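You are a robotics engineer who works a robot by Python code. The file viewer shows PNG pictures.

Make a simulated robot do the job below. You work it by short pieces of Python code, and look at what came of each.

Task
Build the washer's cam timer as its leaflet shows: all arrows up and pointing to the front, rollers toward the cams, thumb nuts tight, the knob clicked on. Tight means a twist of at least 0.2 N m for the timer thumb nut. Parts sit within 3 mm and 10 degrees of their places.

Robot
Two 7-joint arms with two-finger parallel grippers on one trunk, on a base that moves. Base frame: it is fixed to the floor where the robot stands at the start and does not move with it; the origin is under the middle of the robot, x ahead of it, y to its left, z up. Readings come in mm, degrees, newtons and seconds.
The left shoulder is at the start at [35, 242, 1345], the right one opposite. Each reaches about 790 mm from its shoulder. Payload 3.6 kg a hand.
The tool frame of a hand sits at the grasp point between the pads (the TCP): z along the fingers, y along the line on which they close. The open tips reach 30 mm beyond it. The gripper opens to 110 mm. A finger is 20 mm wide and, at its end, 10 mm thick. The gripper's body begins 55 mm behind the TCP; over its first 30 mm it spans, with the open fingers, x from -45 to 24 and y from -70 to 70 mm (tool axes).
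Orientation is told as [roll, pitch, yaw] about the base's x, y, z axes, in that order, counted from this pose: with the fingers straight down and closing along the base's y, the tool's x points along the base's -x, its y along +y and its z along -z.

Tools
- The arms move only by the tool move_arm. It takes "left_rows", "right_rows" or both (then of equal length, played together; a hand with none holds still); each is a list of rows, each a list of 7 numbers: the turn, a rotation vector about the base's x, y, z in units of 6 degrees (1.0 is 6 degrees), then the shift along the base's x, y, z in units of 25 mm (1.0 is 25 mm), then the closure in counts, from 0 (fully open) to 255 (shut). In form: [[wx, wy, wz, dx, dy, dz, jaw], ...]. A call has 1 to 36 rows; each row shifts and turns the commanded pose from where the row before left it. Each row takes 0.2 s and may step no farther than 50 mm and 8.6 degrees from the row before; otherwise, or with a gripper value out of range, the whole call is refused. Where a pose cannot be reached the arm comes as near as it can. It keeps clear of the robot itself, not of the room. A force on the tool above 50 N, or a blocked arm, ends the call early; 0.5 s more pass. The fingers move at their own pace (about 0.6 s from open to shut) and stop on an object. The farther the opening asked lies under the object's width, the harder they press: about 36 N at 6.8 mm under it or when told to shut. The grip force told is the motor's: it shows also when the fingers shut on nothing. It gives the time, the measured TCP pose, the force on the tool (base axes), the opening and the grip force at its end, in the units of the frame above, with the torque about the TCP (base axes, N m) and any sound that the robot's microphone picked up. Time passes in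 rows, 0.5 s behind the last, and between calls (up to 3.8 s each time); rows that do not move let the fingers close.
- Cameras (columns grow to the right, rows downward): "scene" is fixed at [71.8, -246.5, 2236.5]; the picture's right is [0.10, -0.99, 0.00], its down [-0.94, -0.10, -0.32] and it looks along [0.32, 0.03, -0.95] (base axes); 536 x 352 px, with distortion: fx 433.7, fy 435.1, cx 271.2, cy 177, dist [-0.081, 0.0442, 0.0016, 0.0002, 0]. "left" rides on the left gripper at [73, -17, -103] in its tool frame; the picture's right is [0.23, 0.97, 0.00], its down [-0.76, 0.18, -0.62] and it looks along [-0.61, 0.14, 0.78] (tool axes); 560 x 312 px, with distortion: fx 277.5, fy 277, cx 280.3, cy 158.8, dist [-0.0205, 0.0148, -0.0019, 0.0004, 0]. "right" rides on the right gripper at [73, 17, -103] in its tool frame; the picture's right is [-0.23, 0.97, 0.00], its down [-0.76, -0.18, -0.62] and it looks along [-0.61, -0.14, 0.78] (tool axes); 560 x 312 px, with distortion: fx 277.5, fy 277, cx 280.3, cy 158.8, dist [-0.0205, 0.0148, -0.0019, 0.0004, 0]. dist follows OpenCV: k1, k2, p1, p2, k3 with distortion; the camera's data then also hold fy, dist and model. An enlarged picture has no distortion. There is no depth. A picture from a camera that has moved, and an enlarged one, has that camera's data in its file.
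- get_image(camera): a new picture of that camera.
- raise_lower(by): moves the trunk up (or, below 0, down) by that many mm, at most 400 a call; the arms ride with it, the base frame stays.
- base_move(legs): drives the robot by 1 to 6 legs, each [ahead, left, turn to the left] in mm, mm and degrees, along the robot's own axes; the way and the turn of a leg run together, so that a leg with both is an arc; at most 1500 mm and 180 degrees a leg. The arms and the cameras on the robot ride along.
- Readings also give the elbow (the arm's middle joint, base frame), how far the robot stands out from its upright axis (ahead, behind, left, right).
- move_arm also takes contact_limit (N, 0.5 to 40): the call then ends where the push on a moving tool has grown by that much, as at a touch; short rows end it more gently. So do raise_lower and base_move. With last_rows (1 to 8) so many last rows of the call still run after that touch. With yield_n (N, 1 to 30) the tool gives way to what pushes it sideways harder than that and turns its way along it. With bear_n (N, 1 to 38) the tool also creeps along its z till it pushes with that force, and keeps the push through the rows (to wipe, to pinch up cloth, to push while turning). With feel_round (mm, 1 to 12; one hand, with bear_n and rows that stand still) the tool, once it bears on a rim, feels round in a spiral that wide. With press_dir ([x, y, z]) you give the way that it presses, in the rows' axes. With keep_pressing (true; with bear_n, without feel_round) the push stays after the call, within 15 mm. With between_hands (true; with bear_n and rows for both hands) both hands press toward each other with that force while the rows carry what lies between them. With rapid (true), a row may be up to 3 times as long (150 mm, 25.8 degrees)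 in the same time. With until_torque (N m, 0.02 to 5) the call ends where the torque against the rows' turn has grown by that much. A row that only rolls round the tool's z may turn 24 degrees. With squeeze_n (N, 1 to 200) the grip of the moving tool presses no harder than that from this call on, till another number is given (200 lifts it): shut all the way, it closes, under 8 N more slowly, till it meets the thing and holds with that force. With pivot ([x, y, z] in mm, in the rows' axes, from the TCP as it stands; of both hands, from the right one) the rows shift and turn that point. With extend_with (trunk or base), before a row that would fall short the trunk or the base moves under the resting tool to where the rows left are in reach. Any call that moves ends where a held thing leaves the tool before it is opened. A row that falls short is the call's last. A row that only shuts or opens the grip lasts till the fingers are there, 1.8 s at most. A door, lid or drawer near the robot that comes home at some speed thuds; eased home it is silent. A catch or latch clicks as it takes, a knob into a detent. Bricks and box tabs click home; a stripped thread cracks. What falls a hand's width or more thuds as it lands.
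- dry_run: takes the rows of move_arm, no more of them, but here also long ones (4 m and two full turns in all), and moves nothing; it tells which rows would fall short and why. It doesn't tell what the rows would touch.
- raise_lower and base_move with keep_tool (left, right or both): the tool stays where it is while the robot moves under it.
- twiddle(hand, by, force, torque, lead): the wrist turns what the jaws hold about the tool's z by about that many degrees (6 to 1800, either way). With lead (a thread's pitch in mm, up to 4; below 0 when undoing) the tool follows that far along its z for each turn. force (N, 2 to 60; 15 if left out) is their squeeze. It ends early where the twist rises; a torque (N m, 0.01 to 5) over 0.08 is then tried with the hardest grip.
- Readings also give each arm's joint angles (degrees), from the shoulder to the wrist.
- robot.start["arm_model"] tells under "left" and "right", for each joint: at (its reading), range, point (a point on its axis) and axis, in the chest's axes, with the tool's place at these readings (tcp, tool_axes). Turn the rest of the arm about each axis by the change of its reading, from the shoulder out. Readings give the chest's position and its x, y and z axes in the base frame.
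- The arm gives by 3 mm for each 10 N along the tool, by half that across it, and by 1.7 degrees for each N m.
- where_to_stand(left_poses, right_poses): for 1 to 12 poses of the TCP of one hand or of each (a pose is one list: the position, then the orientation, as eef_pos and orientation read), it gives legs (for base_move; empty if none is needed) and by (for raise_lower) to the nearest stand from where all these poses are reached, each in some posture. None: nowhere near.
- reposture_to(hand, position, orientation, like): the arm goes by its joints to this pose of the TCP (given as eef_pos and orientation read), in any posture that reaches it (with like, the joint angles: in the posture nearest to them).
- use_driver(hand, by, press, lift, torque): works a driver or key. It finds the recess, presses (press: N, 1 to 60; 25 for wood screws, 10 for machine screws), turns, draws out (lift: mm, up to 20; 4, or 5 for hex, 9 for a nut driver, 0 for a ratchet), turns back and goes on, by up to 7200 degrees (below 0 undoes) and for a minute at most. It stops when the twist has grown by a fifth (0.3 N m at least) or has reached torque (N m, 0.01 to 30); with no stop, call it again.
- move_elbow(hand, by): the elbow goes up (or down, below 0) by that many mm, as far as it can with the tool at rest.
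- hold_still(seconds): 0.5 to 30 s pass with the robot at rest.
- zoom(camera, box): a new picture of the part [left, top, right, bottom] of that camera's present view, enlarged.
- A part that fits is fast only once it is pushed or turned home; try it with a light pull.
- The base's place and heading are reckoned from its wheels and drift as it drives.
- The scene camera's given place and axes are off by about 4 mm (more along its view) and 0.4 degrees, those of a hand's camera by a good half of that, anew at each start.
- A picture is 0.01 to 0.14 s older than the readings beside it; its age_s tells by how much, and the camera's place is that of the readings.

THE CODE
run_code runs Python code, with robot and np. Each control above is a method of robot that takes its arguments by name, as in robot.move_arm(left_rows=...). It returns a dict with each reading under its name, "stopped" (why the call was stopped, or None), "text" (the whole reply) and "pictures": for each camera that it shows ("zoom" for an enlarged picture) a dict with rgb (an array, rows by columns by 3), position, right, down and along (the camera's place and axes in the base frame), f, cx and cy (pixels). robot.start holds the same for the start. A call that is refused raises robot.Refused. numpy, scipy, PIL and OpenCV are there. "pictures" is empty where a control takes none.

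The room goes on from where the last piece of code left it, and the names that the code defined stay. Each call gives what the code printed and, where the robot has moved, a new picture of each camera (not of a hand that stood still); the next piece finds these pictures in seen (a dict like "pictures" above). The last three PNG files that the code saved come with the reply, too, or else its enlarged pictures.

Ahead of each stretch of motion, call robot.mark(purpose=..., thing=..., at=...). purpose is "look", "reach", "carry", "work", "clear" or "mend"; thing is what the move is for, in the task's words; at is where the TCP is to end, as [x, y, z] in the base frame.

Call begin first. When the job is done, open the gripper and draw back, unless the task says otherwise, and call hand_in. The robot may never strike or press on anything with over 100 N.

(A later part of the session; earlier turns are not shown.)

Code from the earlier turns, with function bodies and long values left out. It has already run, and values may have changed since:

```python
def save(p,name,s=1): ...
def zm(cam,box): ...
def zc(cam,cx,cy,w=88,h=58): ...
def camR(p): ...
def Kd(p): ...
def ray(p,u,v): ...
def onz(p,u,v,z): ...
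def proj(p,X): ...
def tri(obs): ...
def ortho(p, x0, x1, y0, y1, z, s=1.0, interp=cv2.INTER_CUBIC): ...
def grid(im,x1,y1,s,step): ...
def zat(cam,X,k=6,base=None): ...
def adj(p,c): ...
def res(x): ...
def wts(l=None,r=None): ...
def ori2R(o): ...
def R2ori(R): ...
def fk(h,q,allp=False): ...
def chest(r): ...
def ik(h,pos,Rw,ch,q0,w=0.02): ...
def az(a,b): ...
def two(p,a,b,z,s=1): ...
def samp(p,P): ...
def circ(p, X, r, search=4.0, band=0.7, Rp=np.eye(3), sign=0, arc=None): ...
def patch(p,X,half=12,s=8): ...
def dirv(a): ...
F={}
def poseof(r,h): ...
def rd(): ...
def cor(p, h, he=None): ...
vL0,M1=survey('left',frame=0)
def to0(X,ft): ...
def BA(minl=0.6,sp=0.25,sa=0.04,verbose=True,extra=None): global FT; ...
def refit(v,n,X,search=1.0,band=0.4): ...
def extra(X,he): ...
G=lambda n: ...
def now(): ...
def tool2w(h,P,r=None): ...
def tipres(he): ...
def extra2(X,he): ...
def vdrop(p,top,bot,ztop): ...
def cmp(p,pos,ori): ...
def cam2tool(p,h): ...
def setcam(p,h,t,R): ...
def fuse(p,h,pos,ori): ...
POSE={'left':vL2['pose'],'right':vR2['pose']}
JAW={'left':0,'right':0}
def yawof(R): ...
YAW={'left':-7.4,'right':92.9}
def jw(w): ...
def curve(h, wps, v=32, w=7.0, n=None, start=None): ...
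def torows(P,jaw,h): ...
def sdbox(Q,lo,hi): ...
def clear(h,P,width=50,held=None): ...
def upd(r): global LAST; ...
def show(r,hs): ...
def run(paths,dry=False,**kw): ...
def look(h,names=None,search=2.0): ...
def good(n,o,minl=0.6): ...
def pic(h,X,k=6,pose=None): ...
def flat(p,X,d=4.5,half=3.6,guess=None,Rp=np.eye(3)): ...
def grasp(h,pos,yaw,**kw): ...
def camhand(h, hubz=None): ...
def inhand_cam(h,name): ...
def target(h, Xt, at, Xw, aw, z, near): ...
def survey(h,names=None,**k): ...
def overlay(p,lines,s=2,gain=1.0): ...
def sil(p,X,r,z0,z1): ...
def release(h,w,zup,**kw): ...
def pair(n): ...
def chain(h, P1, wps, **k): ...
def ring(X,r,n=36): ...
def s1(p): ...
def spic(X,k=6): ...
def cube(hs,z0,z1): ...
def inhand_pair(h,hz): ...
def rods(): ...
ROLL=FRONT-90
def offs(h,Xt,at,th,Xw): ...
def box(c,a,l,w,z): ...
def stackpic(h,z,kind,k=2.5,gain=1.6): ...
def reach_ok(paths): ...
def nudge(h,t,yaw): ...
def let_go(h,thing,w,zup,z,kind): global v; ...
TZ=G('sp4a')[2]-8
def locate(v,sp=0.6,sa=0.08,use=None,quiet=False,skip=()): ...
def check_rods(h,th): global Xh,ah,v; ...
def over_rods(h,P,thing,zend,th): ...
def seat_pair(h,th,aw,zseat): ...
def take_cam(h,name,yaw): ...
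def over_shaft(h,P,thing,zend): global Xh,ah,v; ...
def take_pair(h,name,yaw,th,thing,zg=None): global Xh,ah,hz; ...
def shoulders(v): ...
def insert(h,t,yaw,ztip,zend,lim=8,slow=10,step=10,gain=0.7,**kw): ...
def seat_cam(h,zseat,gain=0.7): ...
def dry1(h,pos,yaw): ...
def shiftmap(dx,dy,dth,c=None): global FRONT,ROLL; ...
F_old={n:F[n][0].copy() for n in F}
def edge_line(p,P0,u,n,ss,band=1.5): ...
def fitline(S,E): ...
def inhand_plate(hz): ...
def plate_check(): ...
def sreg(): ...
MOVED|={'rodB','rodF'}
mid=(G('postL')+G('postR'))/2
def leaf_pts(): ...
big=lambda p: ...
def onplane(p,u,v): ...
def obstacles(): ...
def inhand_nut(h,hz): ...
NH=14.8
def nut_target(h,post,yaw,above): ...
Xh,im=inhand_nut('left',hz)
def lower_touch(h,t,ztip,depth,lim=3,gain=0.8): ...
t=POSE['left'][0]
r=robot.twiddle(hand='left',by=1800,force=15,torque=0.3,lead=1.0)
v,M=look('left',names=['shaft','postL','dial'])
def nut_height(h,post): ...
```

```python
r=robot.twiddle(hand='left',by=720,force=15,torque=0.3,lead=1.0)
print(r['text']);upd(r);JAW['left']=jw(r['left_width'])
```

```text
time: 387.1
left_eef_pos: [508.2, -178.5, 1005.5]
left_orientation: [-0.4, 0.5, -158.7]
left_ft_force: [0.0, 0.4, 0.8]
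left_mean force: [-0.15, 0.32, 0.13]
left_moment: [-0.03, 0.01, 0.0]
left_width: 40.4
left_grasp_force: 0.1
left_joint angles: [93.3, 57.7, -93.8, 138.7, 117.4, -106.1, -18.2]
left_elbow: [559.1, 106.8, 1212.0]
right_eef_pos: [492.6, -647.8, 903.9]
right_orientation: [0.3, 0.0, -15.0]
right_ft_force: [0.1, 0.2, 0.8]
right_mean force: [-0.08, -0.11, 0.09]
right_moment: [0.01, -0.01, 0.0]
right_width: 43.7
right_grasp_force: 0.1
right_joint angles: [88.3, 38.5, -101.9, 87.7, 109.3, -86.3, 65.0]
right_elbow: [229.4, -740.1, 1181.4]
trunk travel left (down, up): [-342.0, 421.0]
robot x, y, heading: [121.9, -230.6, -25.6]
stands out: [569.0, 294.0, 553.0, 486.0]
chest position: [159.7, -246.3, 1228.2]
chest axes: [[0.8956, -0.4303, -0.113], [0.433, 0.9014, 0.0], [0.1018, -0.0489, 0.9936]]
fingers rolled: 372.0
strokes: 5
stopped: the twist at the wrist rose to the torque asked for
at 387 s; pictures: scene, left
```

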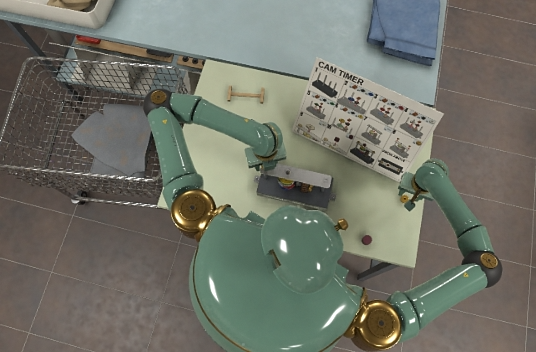

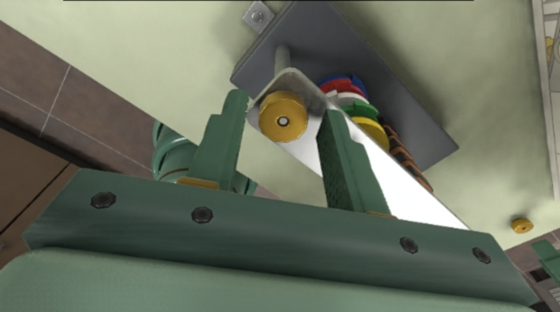

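```python
YAW['left']=-158.7
v,M=look('left',names=['shaft','postL','nutB']);locate(v);save(M,'a.png')
nut_height('left','postL')
save(pic('left',G('shaft')-[0,0,75],2.5),'c.png',2)
```

```text
located [ 507.87 -178.38 1005.62] [  -0.37    0.52 -158.69] shift [-0.13 -0.76  0.31 -0.01  0.    0.  ] sd [0.26 0.2  0.52] ['postL'] max res 0.01
(np.float64(-3.0), [-1.69, -1.18, -3.0], np.float64(3.46), np.float64(0.75))
(np.float64(-2.0), [-1.22, -0.87, -2.0], np.float64(3.43), np.float64(0.73))
(np.float64(-1.0), [-0.78, -0.52, -1.0], np.float64(3.38), np.float64(0.7))
(np.float64(0.0), [-0.3, -0.19, 0.0], np.float64(3.36), np.float64(0.7))
(np.float64(1.0), [0.18, 0.15, 1.0], np.float64(3.33), np.float64(0.7))
(np.float64(2.0), [0.66, 0.48, 2.0], np.float64(3.31), np.float64(0.72))
(np.float64(3.0), [1.13, 0.81, 3.0], np.float64(3.28), np.float64(0.72))
(np.float64(4.0), [1.01, 1.03, 4.0], np.float64(3.53), np.float64(0.67))
at 387 s; pictures: a.png, b.png, c.png
```

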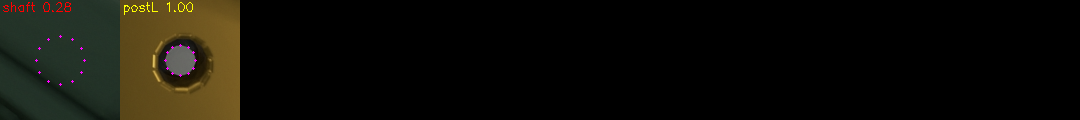

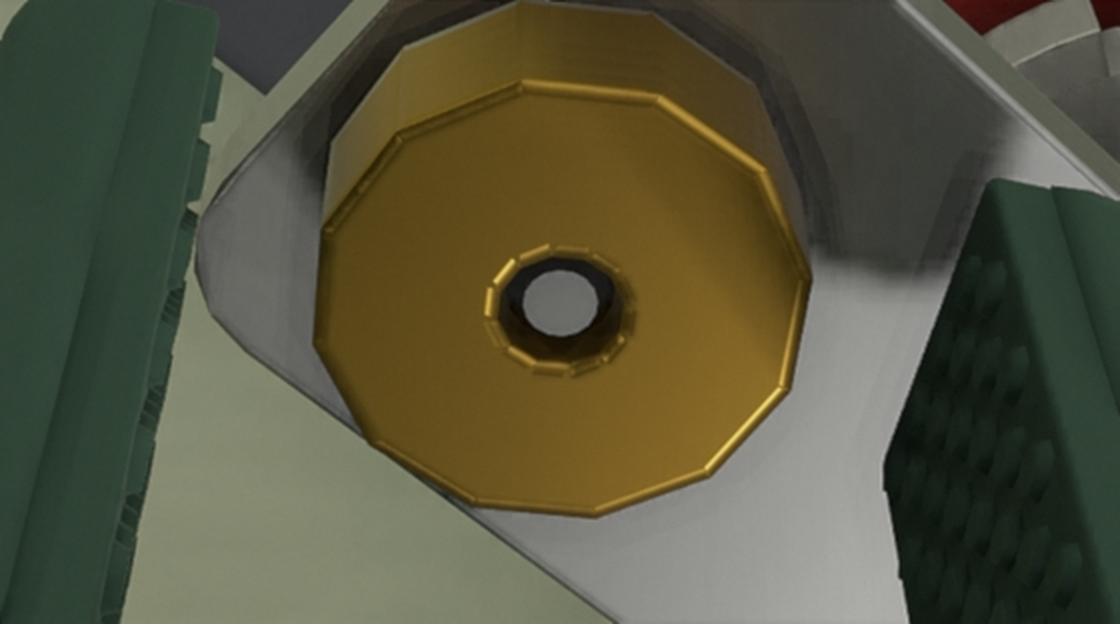

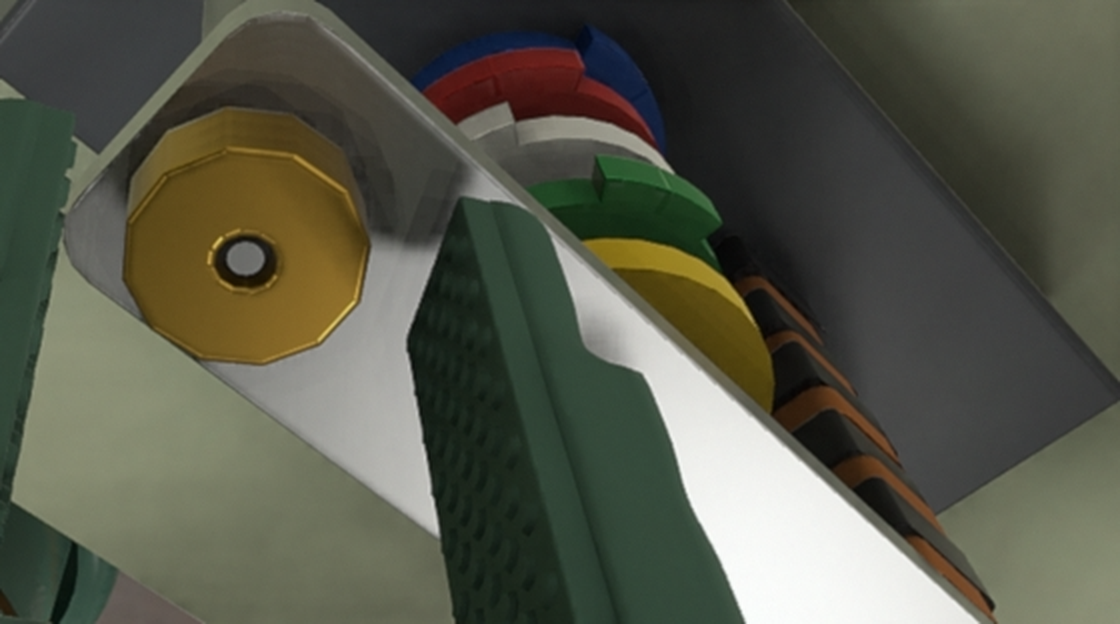

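```python
P,J=release('left',41,1035)
robot.mark(purpose='clear',thing='thumb nut',at=[float(a) for a in P[-1,:3]])
r=run({'left':(P,J)})
v,M=look('left',names=['shaft','postL','nutB','postR']);locate(v)
o=vL0['obs']['dial'];pd=cor(o['p'],'left');Xd=onz(pd,*o['uv'],G('dial')[2]);fd=flat(pd,Xd);print('dial flat, first view',fd,'thickness',G('dial')[2]-TZ)
c=G('dial');yDl=fd[0]+0.77+180;yDl-=360*round(yDl/360);print(c,yDl)
P=curve('left',[([545,-90,1045],-120),([530,70,960],-40),([c[0]+10,c[1]+2,900],yDl),([c[0],c[1],880],yDl)],w=8.2)
PP=np.vstack([P,P[-1]-[0,0,29,0,0,0]]);print(len(P),clear('left',PP,60));print(run({'left':(PP,jw(74))},dry=True))
```

```text
t 388.2 stopped: None []
left [506.5, -176.9, 1035.3] [0.2, 0.0, -158.5] F [0.2, 0.3, 0.6] M [0.0, 0.01, -0.01] w 40.4 g 0.0 
  q [98.2, 58.5, -92.1, 139.2, 124.4, -107.8, -17.8] elbow [559.0, 107.8, 1230.8]
["left joints allow a turn about the tool's z of: [190.0, -210.0]"]
located [ 507.03 -177.76 1034.84] [   0.2    -0.03 -158.7 ] shift [ 0.39 -1.09 -0.17  0.01  0.02 -0.09] sd [0.21 0.14 0.47] ['postL', 'nutB'] max res 0.04
dial flat, first view (-169.32, 4.38, 0.02) thickness 7.710130716799995
[430.09 110.96 825.28] 11.450000000000017
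24 {'finger': 29, 'body': 97, 'wrist': 177, 'cam': 159}
every row is in reach
at 388 s; pictures: scene, left, 1130_zoom.png, 1131_zoom.png, 1132_zoom.png
```

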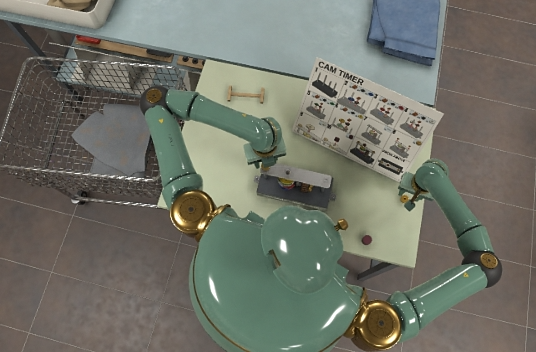

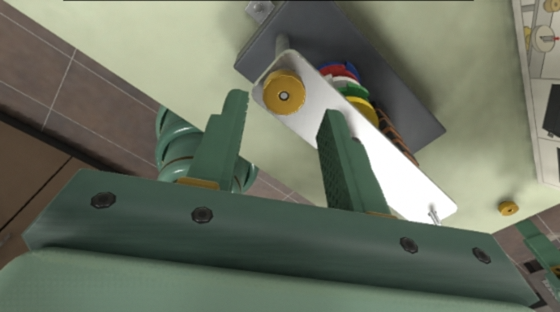

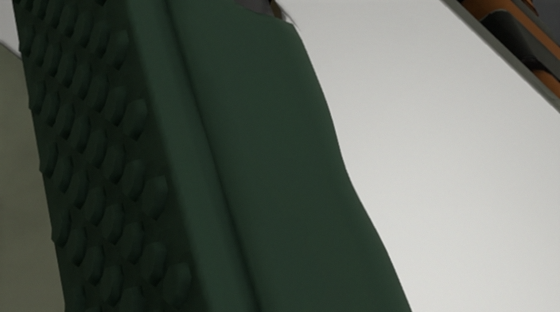

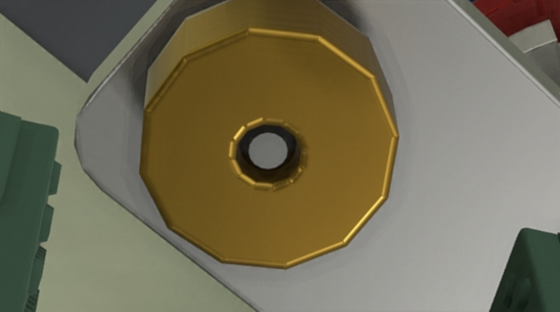

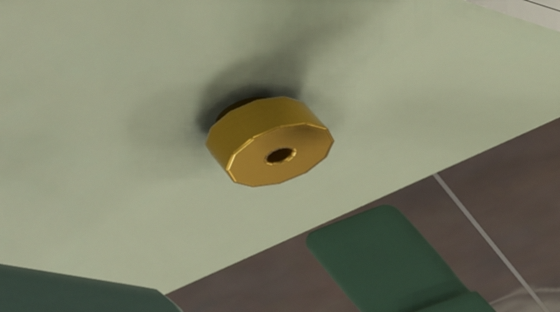

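```python
robot.mark(purpose='reach',thing='dial',at=[float(c[0]),float(c[1]),851])
r=run({'left':(P,jw(74))})
vd,M=look('left',names=['dial'],search=3);print(vd['obs']['dial']['X']-G('dial'),vd['obs']['dial']['r']);save(pic('left',G('dial'),2.4),'a.png',2)
v,M=look('right',names=['nutB'],search=3);locate(v)
p=pic('right',G('nutB'),4);save(patch(p,G('nutB'),18,18),'b.png')
def nutflat(p,X):
    best=[]
    for a in np.arange(0,30,1.):
        q=dict(p);q['_f']=np.sqrt(p['rgb'].astype(np.float32)+8)*16
        Pp=np.array([X+12.85*dirv(a+30*k)+s*dirv(a+30*k+90) for k in range(12) for s in np.linspace(-3,3,7)]);N=np.array([dirv(a+30*k) for k in range(12) for s in range(7)])
        best.append(np.nanmean(np.linalg.norm(samp(q,Pp+.25*N)-samp(q,Pp-.25*N),axis=-1)))
    return np.argmax(best),np.round(best,1)
print(nutflat(p,G('nutB')))
```

```text
t 393.3 stopped: None []
left [431.1, 110.4, 880.6] [-0.2, 0.0, 11.6] F [-0.6, 0.9, 0.3] M [-0.03, 0.01, 0.0] w 74.1 g 0.1 
  q [92.3, 127.2, -128.9, 140.2, 77.0, -73.2, 78.1] elbow [240.3, 274.0, 1219.3]
["left joints allow a turn about the tool's z of: [260.0, -90.0]"]
[-1.03  2.66  0.  ] 28.941734108689936
located [ 491.46 -648.85  904.86] [  0.3    0.03 -14.97] shift [-0.33 -0.83  0.04 -0.02  0.01 -0.  ] sd [0.25 0.18 0.55] ['nutB'] max res 0.02
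(np.int64(10), array([42.4, 43.3, 42.8, 42.5, 41.7, 42.8, 43.6, 44.1, 45.1, 45.7, 46.4, 45. , 45.4, 44.7, 44.7, 43.7, 43.5, 43.9, 43.7, 44.5, 45.6, 46.2, 45.2, 44.6, 45.9,
       44.5, 44.2, 43.6, 42.2, 41.9], dtype=float32))
at 393 s; pictures: scene, left, a.png, b.png
```

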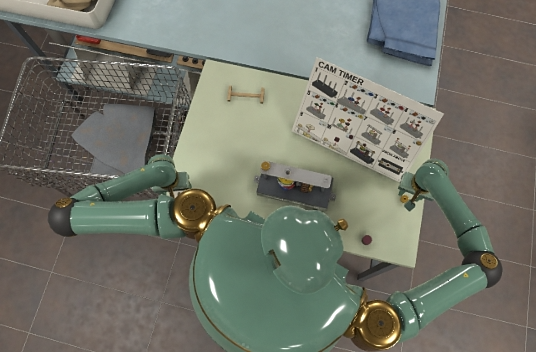

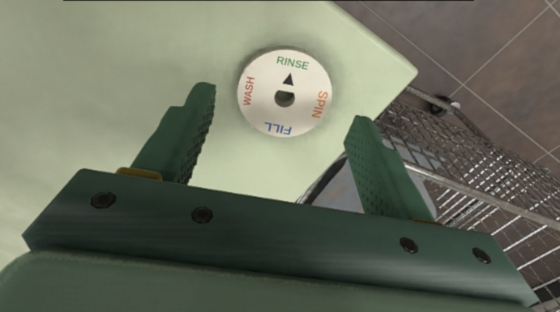

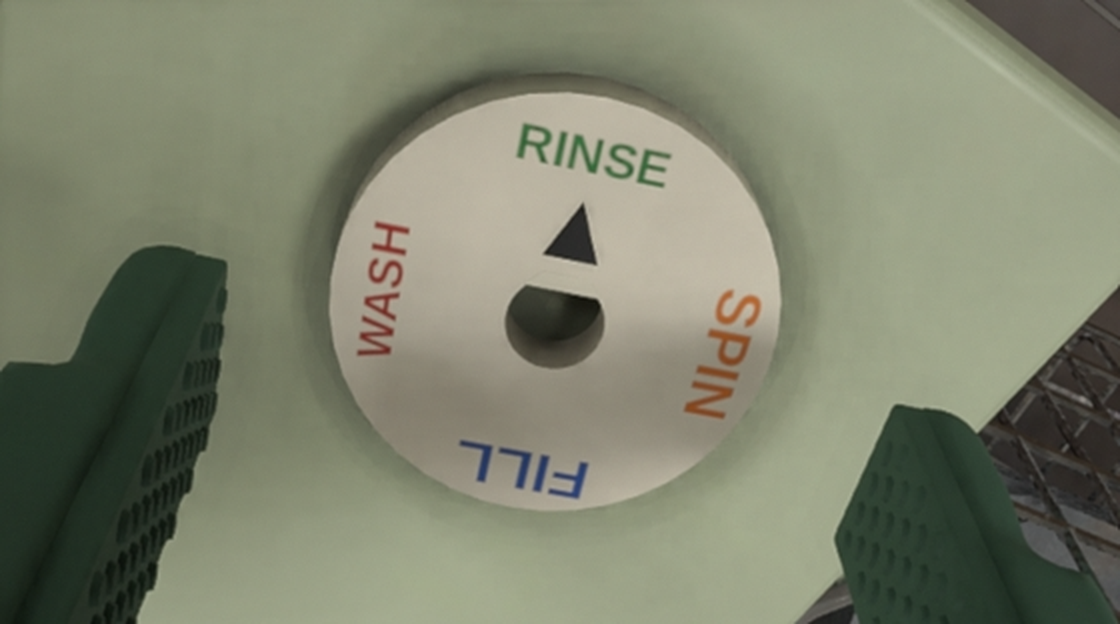

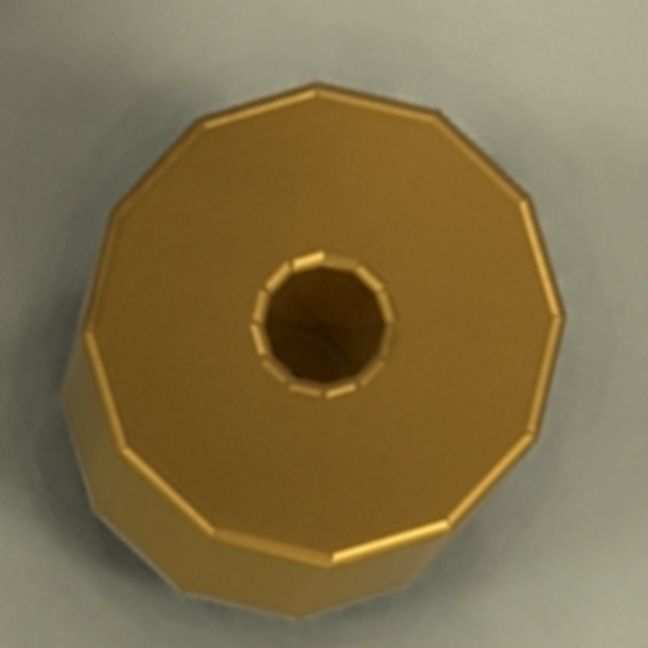

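```python
c=G('nutB').copy()
robot.mark(purpose='reach',thing='thumb nut',at=[float(c[0]),float(c[1]),855])
r=grasp('right',[c[0],c[1],855],-13.3);MOVED.add('nutB')
v,M=look('right',names=['shaft']);POSE['right']=v['pose'];hz=POSE['right'][0][2]-c[2];print(hz)
Xh,im=inhand_nut('right',hz);save(im,'c.png')
t=nut_target('right','postR',-8,8)
t0=POSE['right'][0];y0=YAW['right']
P=curve('right',[(t0+[-3,0,70],y0),([470,-570,1040],-11),([481,-390,1070],-8),(t+[0,0,30],-8),(t,-8)],w=8.2)
print(len(P),clear('right',P,26,(14,38)));reach_ok({'right':(P,255)})
```

```text
t 395.6 stopped: None []
right [493.9, -649.7, 854.2] [0.1, 0.1, -13.2] F [0.2, -0.1, 0.5] M [0.0, 0.01, -0.05] w 25.3 g 36.2 
  q [82.4, 36.0, -101.8, 82.5, 104.0, -81.4, 60.1] elbow [238.3, -728.4, 1154.2]
["right joints allow a turn about the tool's z of: [110.0, -230.0]"]
21.722568503632374
nut hole [ 0.17 -0.01 21.72] [ 3.31  0.08  0.95 52.1 ]
flats [[-8.45, -0.06, 1.0], [-0.04, -0.19, 1.0]]
17 {'finger': 16, 'body': 41, 'wrist': 65, 'cam': 150, 'held': 4}
every row is in reach
at 396 s; pictures: scene, right, c.png
```

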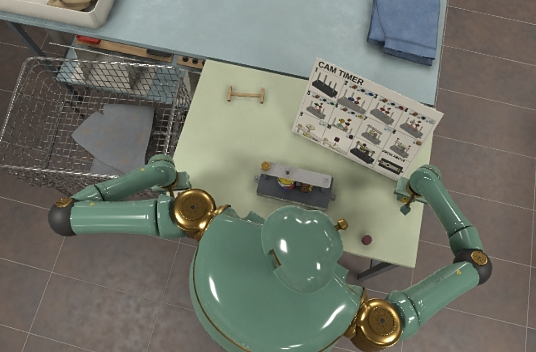

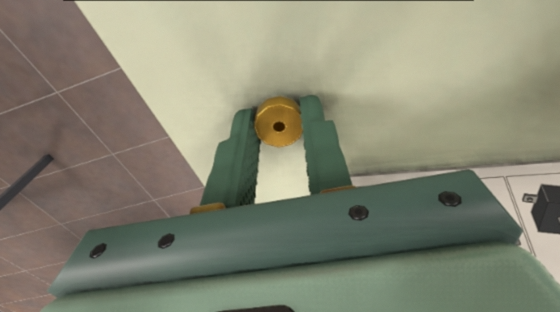

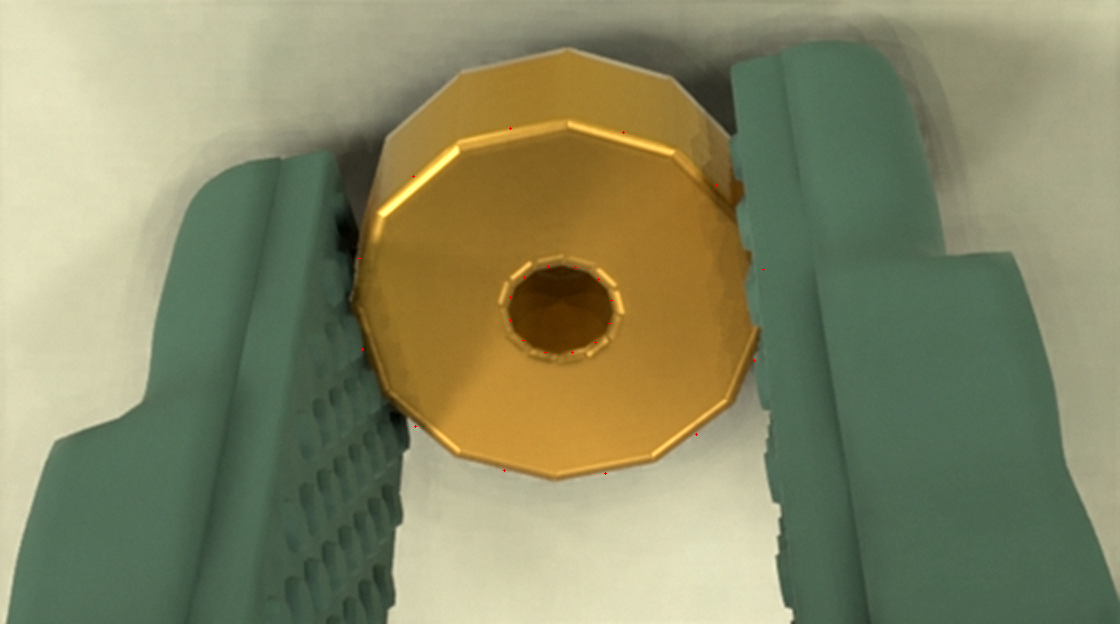

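```python
robot.mark(purpose='carry',thing='thumb nut',at=[float(t[0]),float(t[1]),1005])
r=run({'right':(P,255)})
v,M=look('right',names=['shaft','postL','knob']);locate(v);save(M,'a.png')
Xh,im=inhand_nut('right',hz);offs('right',Xh,0,NH,G('postR'))
p=pic('right',G('postR')-[0,0,5],3.5)
save(overlay(p,[ring(G('postR')-[0,0,14],3.7,16),box(mid,ROLL,220,42,G('postL')[2]-14)],gain=1.0),'b.png')
```

```text
t 399.4 stopped: None []
right [482.2, -364.6, 1025.0] [-0.1, -0.2, -8.1] F [0.0, 0.7, -0.5] M [0.01, 0.01, 0.03] w 25.3 g 35.8 
  q [107.2, 6.6, -102.5, 102.2, 125.2, -91.8, 103.2] elbow [348.9, -612.7, 1275.8]
["right joints allow a turn about the tool's z of: [110.0, -310.0]"]
located [ 481.56 -363.9  1024.76] [-0.04 -0.21 -8.05] shift [-0.8   0.69 -0.09  0.    0.01  0.03] sd [0.33 0.3  0.46] ['shaft'] max res 0.02
nut hole [ 0.1  -0.01 21.72] [ 3.33  0.06  0.92 56.63]
flats [[0.32, 0.07, 1.0], [1.15, 0.21, 1.0]]
underside - tip [-1.16  2.03  8.89] heading 171.95 tilt [-0.04 -0.21]
at 399 s; pictures: scene, right, a.png, b.png
```

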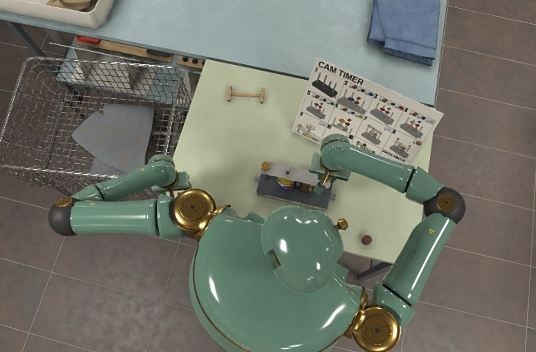

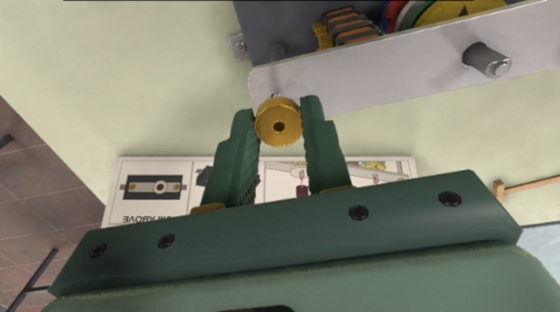

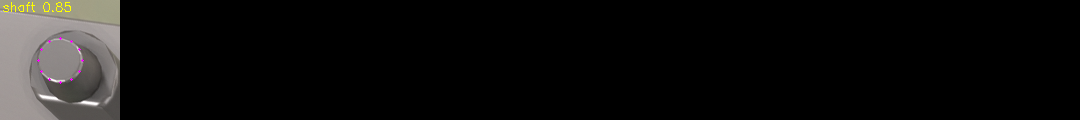

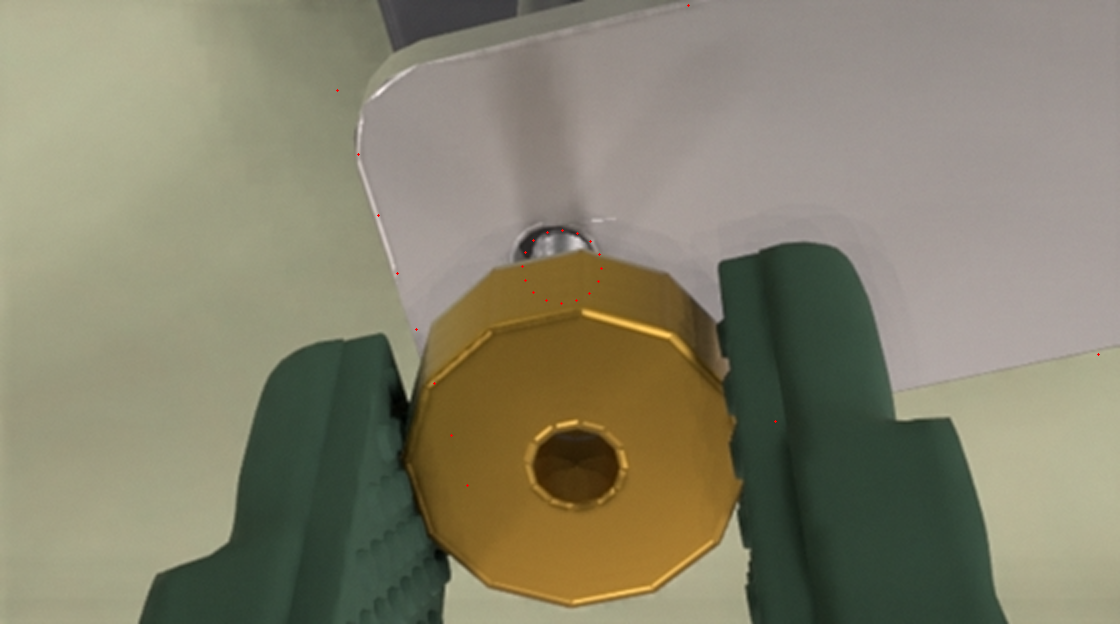

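```python
t=nut_target('right','postR',YAW['right'],0);t[:2]+=[-0.2,0]
r=lower_touch('right',t,t[2],13,gain=0.85)
v,M=look('right',names=['shaft']);locate(v);offs('right',Xh,0,NH,G('postR'))
save(pic('right',G('postR')+[0,0,5],3.5),'b.png',2)
```

```text
t 400.9 stopped: stopped in row 5 (right hand): the force on the tool changed by as much as was asked; the commanded pose now lies on the row's line, as far along as the tool got []
right [483.7, -366.0, 1016.0] [-0.1, -0.2, -8.1] F [0.3, 0.5, -0.6] M [-0.03, 0.0, -0.01] w 25.3 g 35.9 
  q [106.1, 6.8, -103.1, 102.0, 123.8, -91.2, 102.8] elbow [350.3, -615.7, 1270.3]
["right joints allow a turn about the tool's z of: [110.0, -310.0]", "stopped in row 5 (right hand): the force on the tool changed by as much as was asked; the commanded pose now lies on the row's line, as far along as the tool got"]
located [ 483.2  -366.11 1015.11] [-0.13 -0.18 -8.08] shift [-0.01 -0.3  -0.22 -0.01  0.   -0.  ] sd [0.33 0.32 0.45] ['shaft'] max res 0.01
underside - tip [ 0.46 -0.23 -0.76] heading 171.92 tilt [-0.13 -0.18]
at 401 s; pictures: scene, right, b.png
```

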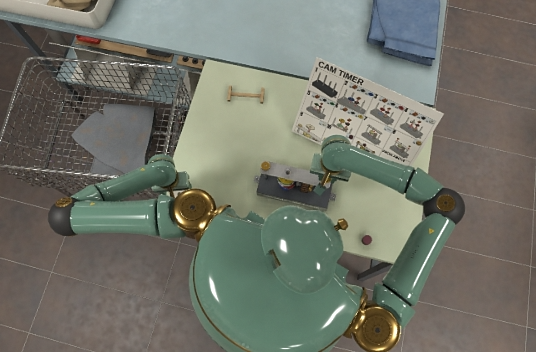

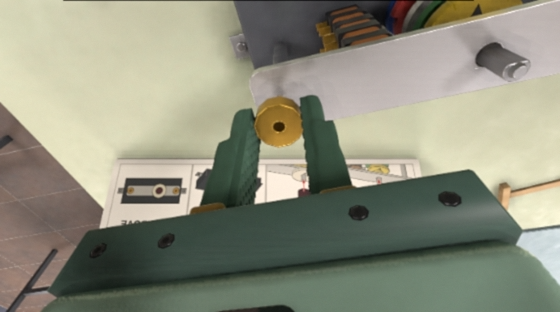

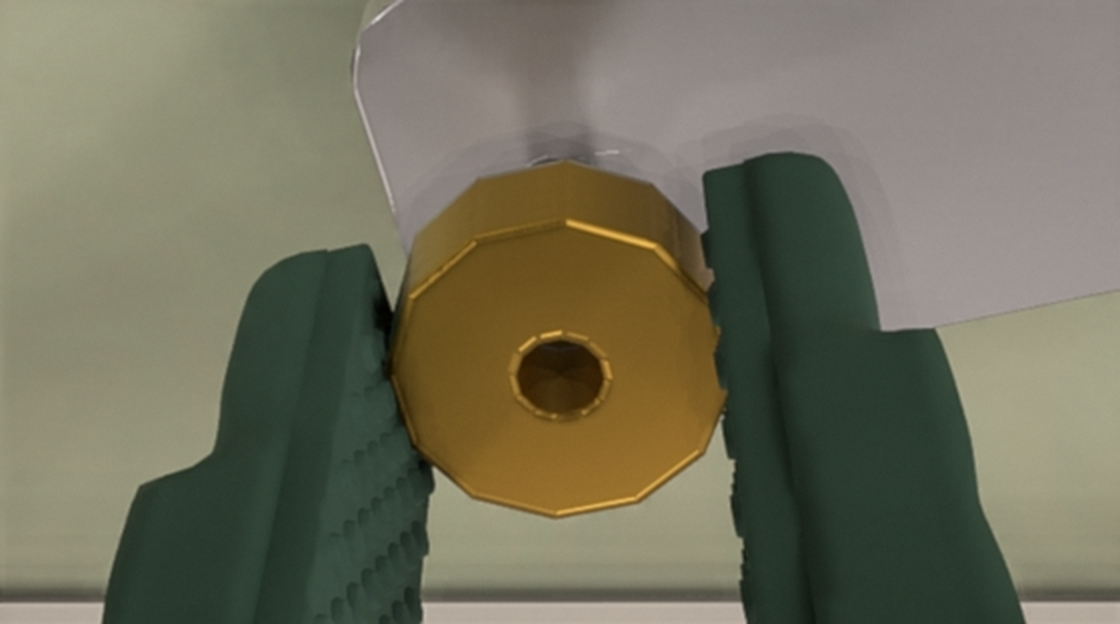

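```python
t0,R0_=POSE['right'];o=R2ori(R0_)
zs=[t0[2]]+list(np.arange(t0[2]-1,t0[2]-12.1,-1.5))
P=np.array([np.r_[t0,o]]+[np.r_[t0[:2]+[-0.6,0.2],z,o] for z in zs])
r=run({'right':(P,255)},contact_limit=5)
v,M=look('right',names=['shaft']);locate(v);offs('right',Xh,0,NH,G('postR'))
save(pic('right',G('postR')+[0,0,5],3.5),'b.png',2)
```

```text
t 403.2 stopped: stopped in row 9 (right hand): the force on the tool changed by as much as was asked; the commanded pose now lies on the row's line, as far along as the tool got []
right [483.0, -365.4, 1006.1] [0.0, 0.1, -8.0] F [2.5, 2.9, -2.0] M [0.08, -0.04, 0.03] w 25.3 g 36.2 
  q [105.0, 6.7, -103.7, 101.8, 122.6, -90.5, 102.5] elbow [349.7, -616.9, 1265.7]
["right joints allow a turn about the tool's z of: [110.0, -310.0]", "stopped in row 9 (right hand): the force on the tool changed by as much as was asked; the commanded pose now lies on the row's line, as far along as the tool got"]
located [ 482.93 -365.63 1005.99] [ 0.02  0.07 -7.97] shift [ 0.04 -0.14 -0.08 -0.    0.   -0.  ] sd [0.34 0.32 0.43] ['shaft'] max res 0.00
underside - tip [ 0.04  0.36 -9.88] heading 172.03 tilt [0.02 0.07]
at 403 s; pictures: scene, right, b.png
```

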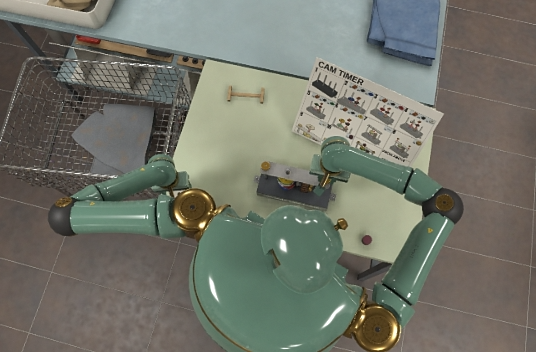

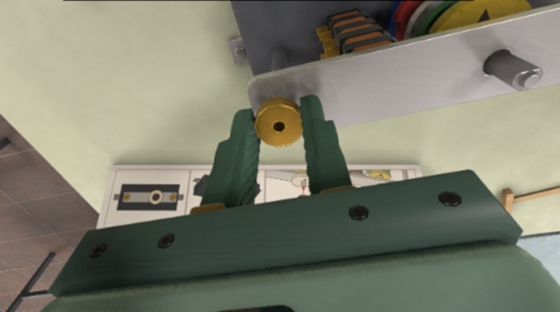

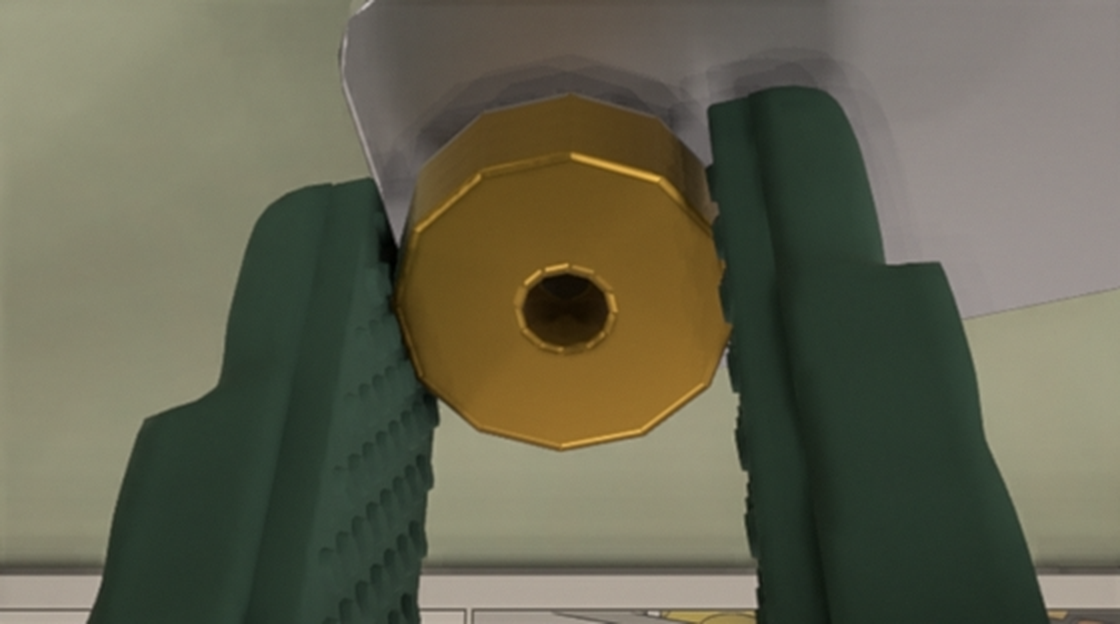

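```python
t=POSE['right'][0]
robot.mark(purpose='work',thing='thumb nut',at=[float(t[0]),float(t[1]),1002])
r=robot.twiddle(hand='right',by=1800,force=15,torque=0.3,lead=1.0)
upd(r);JAW['right']=jw(r['right_width']);show(r,['right'])
v,M=look('right',names=['shaft','postR','knob']);locate(v);nut_height('right','postR')
```

```text
t 470.4 stopped: None []
right [483.4, -366.9, 1002.6] [-0.1, 0.2, -98.3] F [1.4, -0.4, -0.5] M [0.0, 0.03, -0.01] w 40.6 g 0.1 
  q [128.8, -6.2, -129.6, 101.6, 138.1, -55.1, 169.6] elbow [339.5, -535.3, 1376.8]
['fingers rolled: 1170.0', 'strokes: 8']
located [ 482.68 -365.62 1002.09] [ -0.1    0.18 -98.3 ] shift [-0.28  0.77 -0.37  0.01  0.   -0.  ] sd [0.15 0.3  0.51] ['postR'] max res 0.02
(np.float64(-1.0), [-0.52, -1.27, -1.0], np.float64(3.5), np.float64(0.85))
(np.float64(0.0), [-0.29, -0.7, 0.0], np.float64(3.48), np.float64(0.87))
(np.float64(1.0), [-0.05, -0.12, 1.0], np.float64(3.45), np.float64(0.83))
(np.float64(2.0), [0.18, 0.46, 2.0], np.float64(3.42), np.float64(0.83))
(np.float64(3.0), [0.4, 1.04, 3.0], np.float64(3.4), np.float64(0.83))
at 470 s; pictures: scene, right, b.png
```

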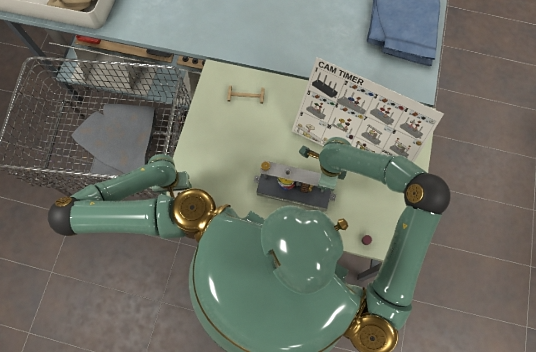

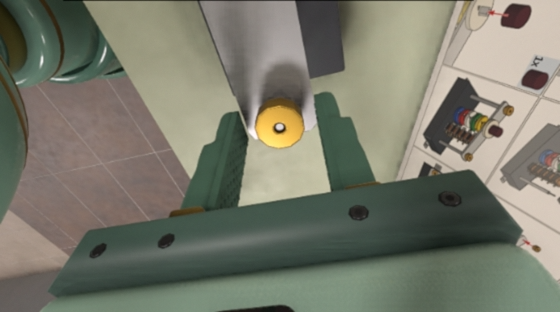

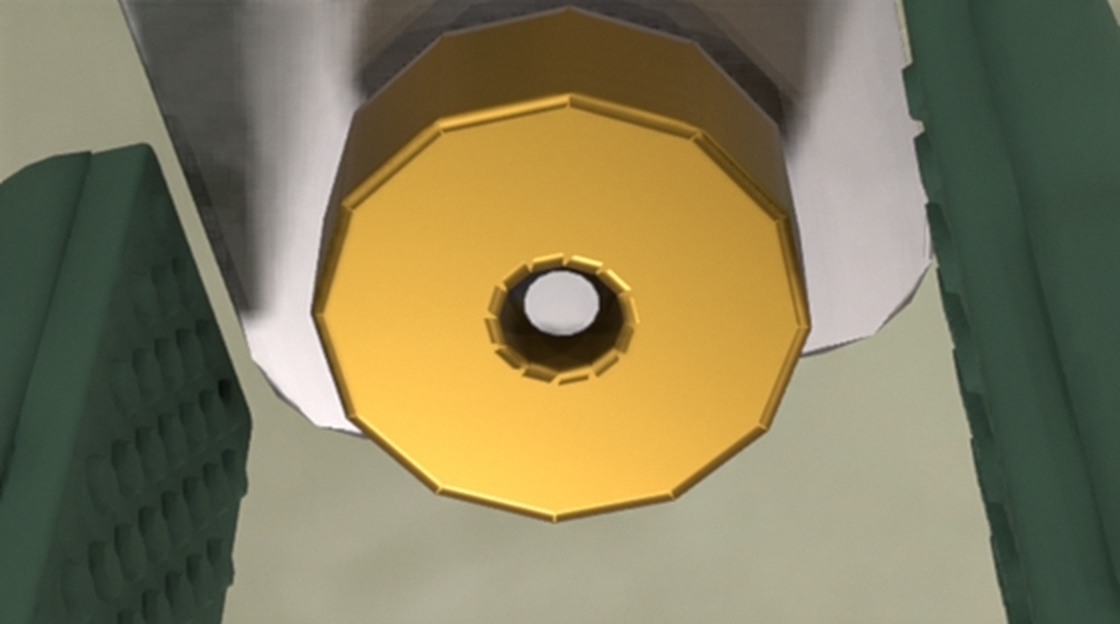

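```python
r=robot.twiddle(hand='right',by=720,force=15,torque=0.3,lead=1.0)
upd(r);JAW['right']=jw(r['right_width']);show(r,['right'])
v,M=look('right',names=['shaft','postR','knob']);locate(v);nut_height('right','postR')
```

```text
t 515.8 stopped: the twist at the wrist rose to the torque asked for []
right [481.7, -367.0, 1001.9] [0.0, 1.1, -38.5] F [0.2, 0.0, 0.3] M [-0.01, -0.01, 0.02] w 40.3 g 0.1 
  q [117.8, 1.2, -118.5, 101.1, 128.9, -70.3, 121.2] elbow [349.1, -586.0, 1325.7]
['fingers rolled: 471.0', 'strokes: 5', 'stopped: the twist at the wrist rose to the torque asked for']
located [ 481.85 -365.69 1000.96] [  0.     1.08 -38.43] shift [-0.31  0.53 -0.37  0.    0.    0.  ] sd [0.21 0.26 0.52] ['postR'] max res 0.02
(np.float64(-2.0), [1.0, -1.32, -2.0], np.float64(3.38), np.float64(0.92))
(np.float64(-1.0), [0.63, -0.84, -1.0], np.float64(3.35), np.float64(0.92))
(np.float64(0.0), [0.25, -0.36, 0.0], np.float64(3.32), np.float64(0.92))
(np.float64(1.0), [-0.13, 0.12, 1.0], np.float64(3.3), np.float64(0.92))
(np.float64(2.0), [-0.5, 0.6, 2.0], np.float64(3.27), np.float64(0.92))
(np.float64(3.0), [-0.88, 1.08, 3.0], np.float64(3.25), np.float64(0.92))
at 516 s; pictures: scene, right, b.png
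```

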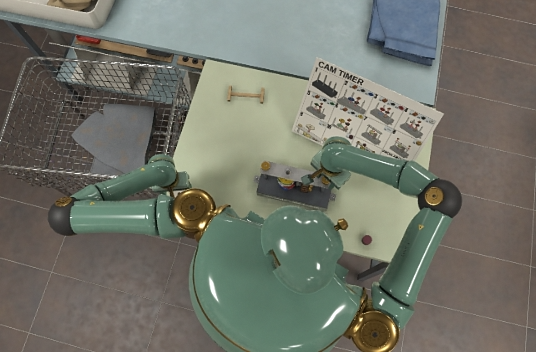

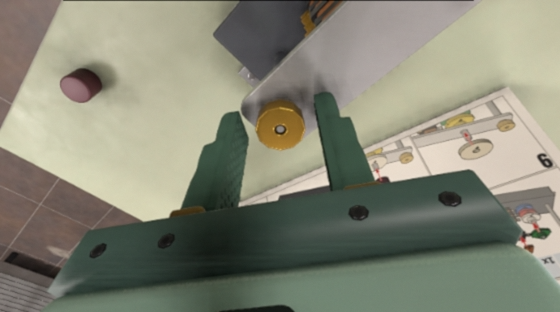

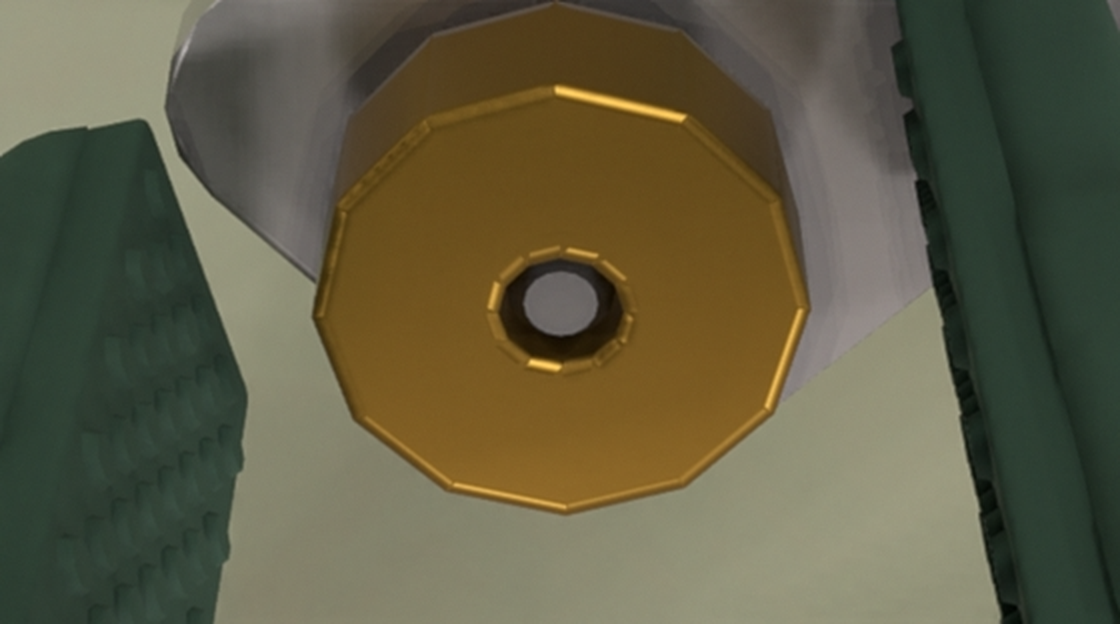

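```python
YAW['right']=-38.4
P,J=release('right',40.5,1032)
robot.mark(purpose='clear',thing='thumb nut',at=[float(a) for a in P[-1,:3]])
r=run({'right':(P,J)})
v,M=look('right',names=['shaft','postR','knob']);locate(v)
for n,post in (('nutLh','postL'),('nutRh','postR')): F[n]=[G(post)+[0,0,0.65],3.3,1]
c=G('knob');yK=-8
P=curve('right',[([440,-450,1040],-28),([c[0]+15,c[1]-5,980],yK),([c[0],c[1],930],yK),([c[0],c[1],903],yK)])
print(len(P),clear('right',P,46));reach_ok({'right':(np.vstack([P,P[-1]-[0,0,46,0,0,0]]),jw(45))})
robot.mark(purpose='reach',thing='knob',at=[float(c[0]),float(c[1]),857])
r=run({'right':(P,jw(45))})
vk,M=look('right',names=['knob'],search=3);print(vk['obs']['knob']['X']-G('knob'),vk['obs']['knob']['r'],vk['obs']['knob']['inl']);save(pic('right',G('knob'),3.5),'a.png',2)
# dial
vd,M=look('left',names=['dial'],search=4);POSE['left']=vd['pose'];o=vd['obs']['dial'];pd=cor(o['p'],'left');F['dial'][0]=onz(pd,*o['uv'],G('dial')[2])
pd=pic('left',G('dial'),5);Cd=circ(pd,G('dial'),6.43,1,sign=1);fd=flat(pd,G('dial'));print(G('dial'),Cd,fd)
```

```text
t 516.8 stopped: None []
right [481.5, -366.2, 1032.8] [0.2, 0.0, -38.5] F [0.1, -0.2, 0.3] M [0.03, -0.03, -0.01] w 40.3 g 0.1 
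  q [121.6, 2.1, -116.5, 102.1, 132.4, -72.8, 121.5] elbow [340.1, -581.9, 1347.2]
["right joints allow a turn about the tool's z of: [80.0, -340.0]"]
located [ 481.74 -365.89 1032.29] [  0.14  -0.06 -38.46] shift [-0.39  0.21 -0.31 -0.02 -0.    0.03] sd [0.18 0.17 0.39] ['postR', 'knob'] max res 0.02
13 {'finger': 21, 'body': 103, 'wrist': 138, 'cam': 150}
every row is in reach
t 519.7 stopped: None []
right [342.8, -527.6, 902.3] [0.2, -0.1, -8.0] F [0.2, -0.6, 0.7] M [0.0, 0.03, 0.0] w 44.3 g 0.0 
  q [102.9, 40.4, -126.8, 130.8, 91.4, -73.4, 96.4] elbow [221.1, -745.2, 1234.4]
["right joints allow a turn about the tool's z of: [70.0, -270.0]"]
[0.57 0.47 0.  ] 14.757174097394294 0.7666666666666667
[430.76 112.17 825.28] (array([430.82, 112.26, 825.28]), np.float64(6.432019177279122), 0.00978580624195746, np.float64(0.75), 45.04795837402344) (-167.53, 4.39, 0.005)
at 520 s; pictures: scene, right, a.png
```

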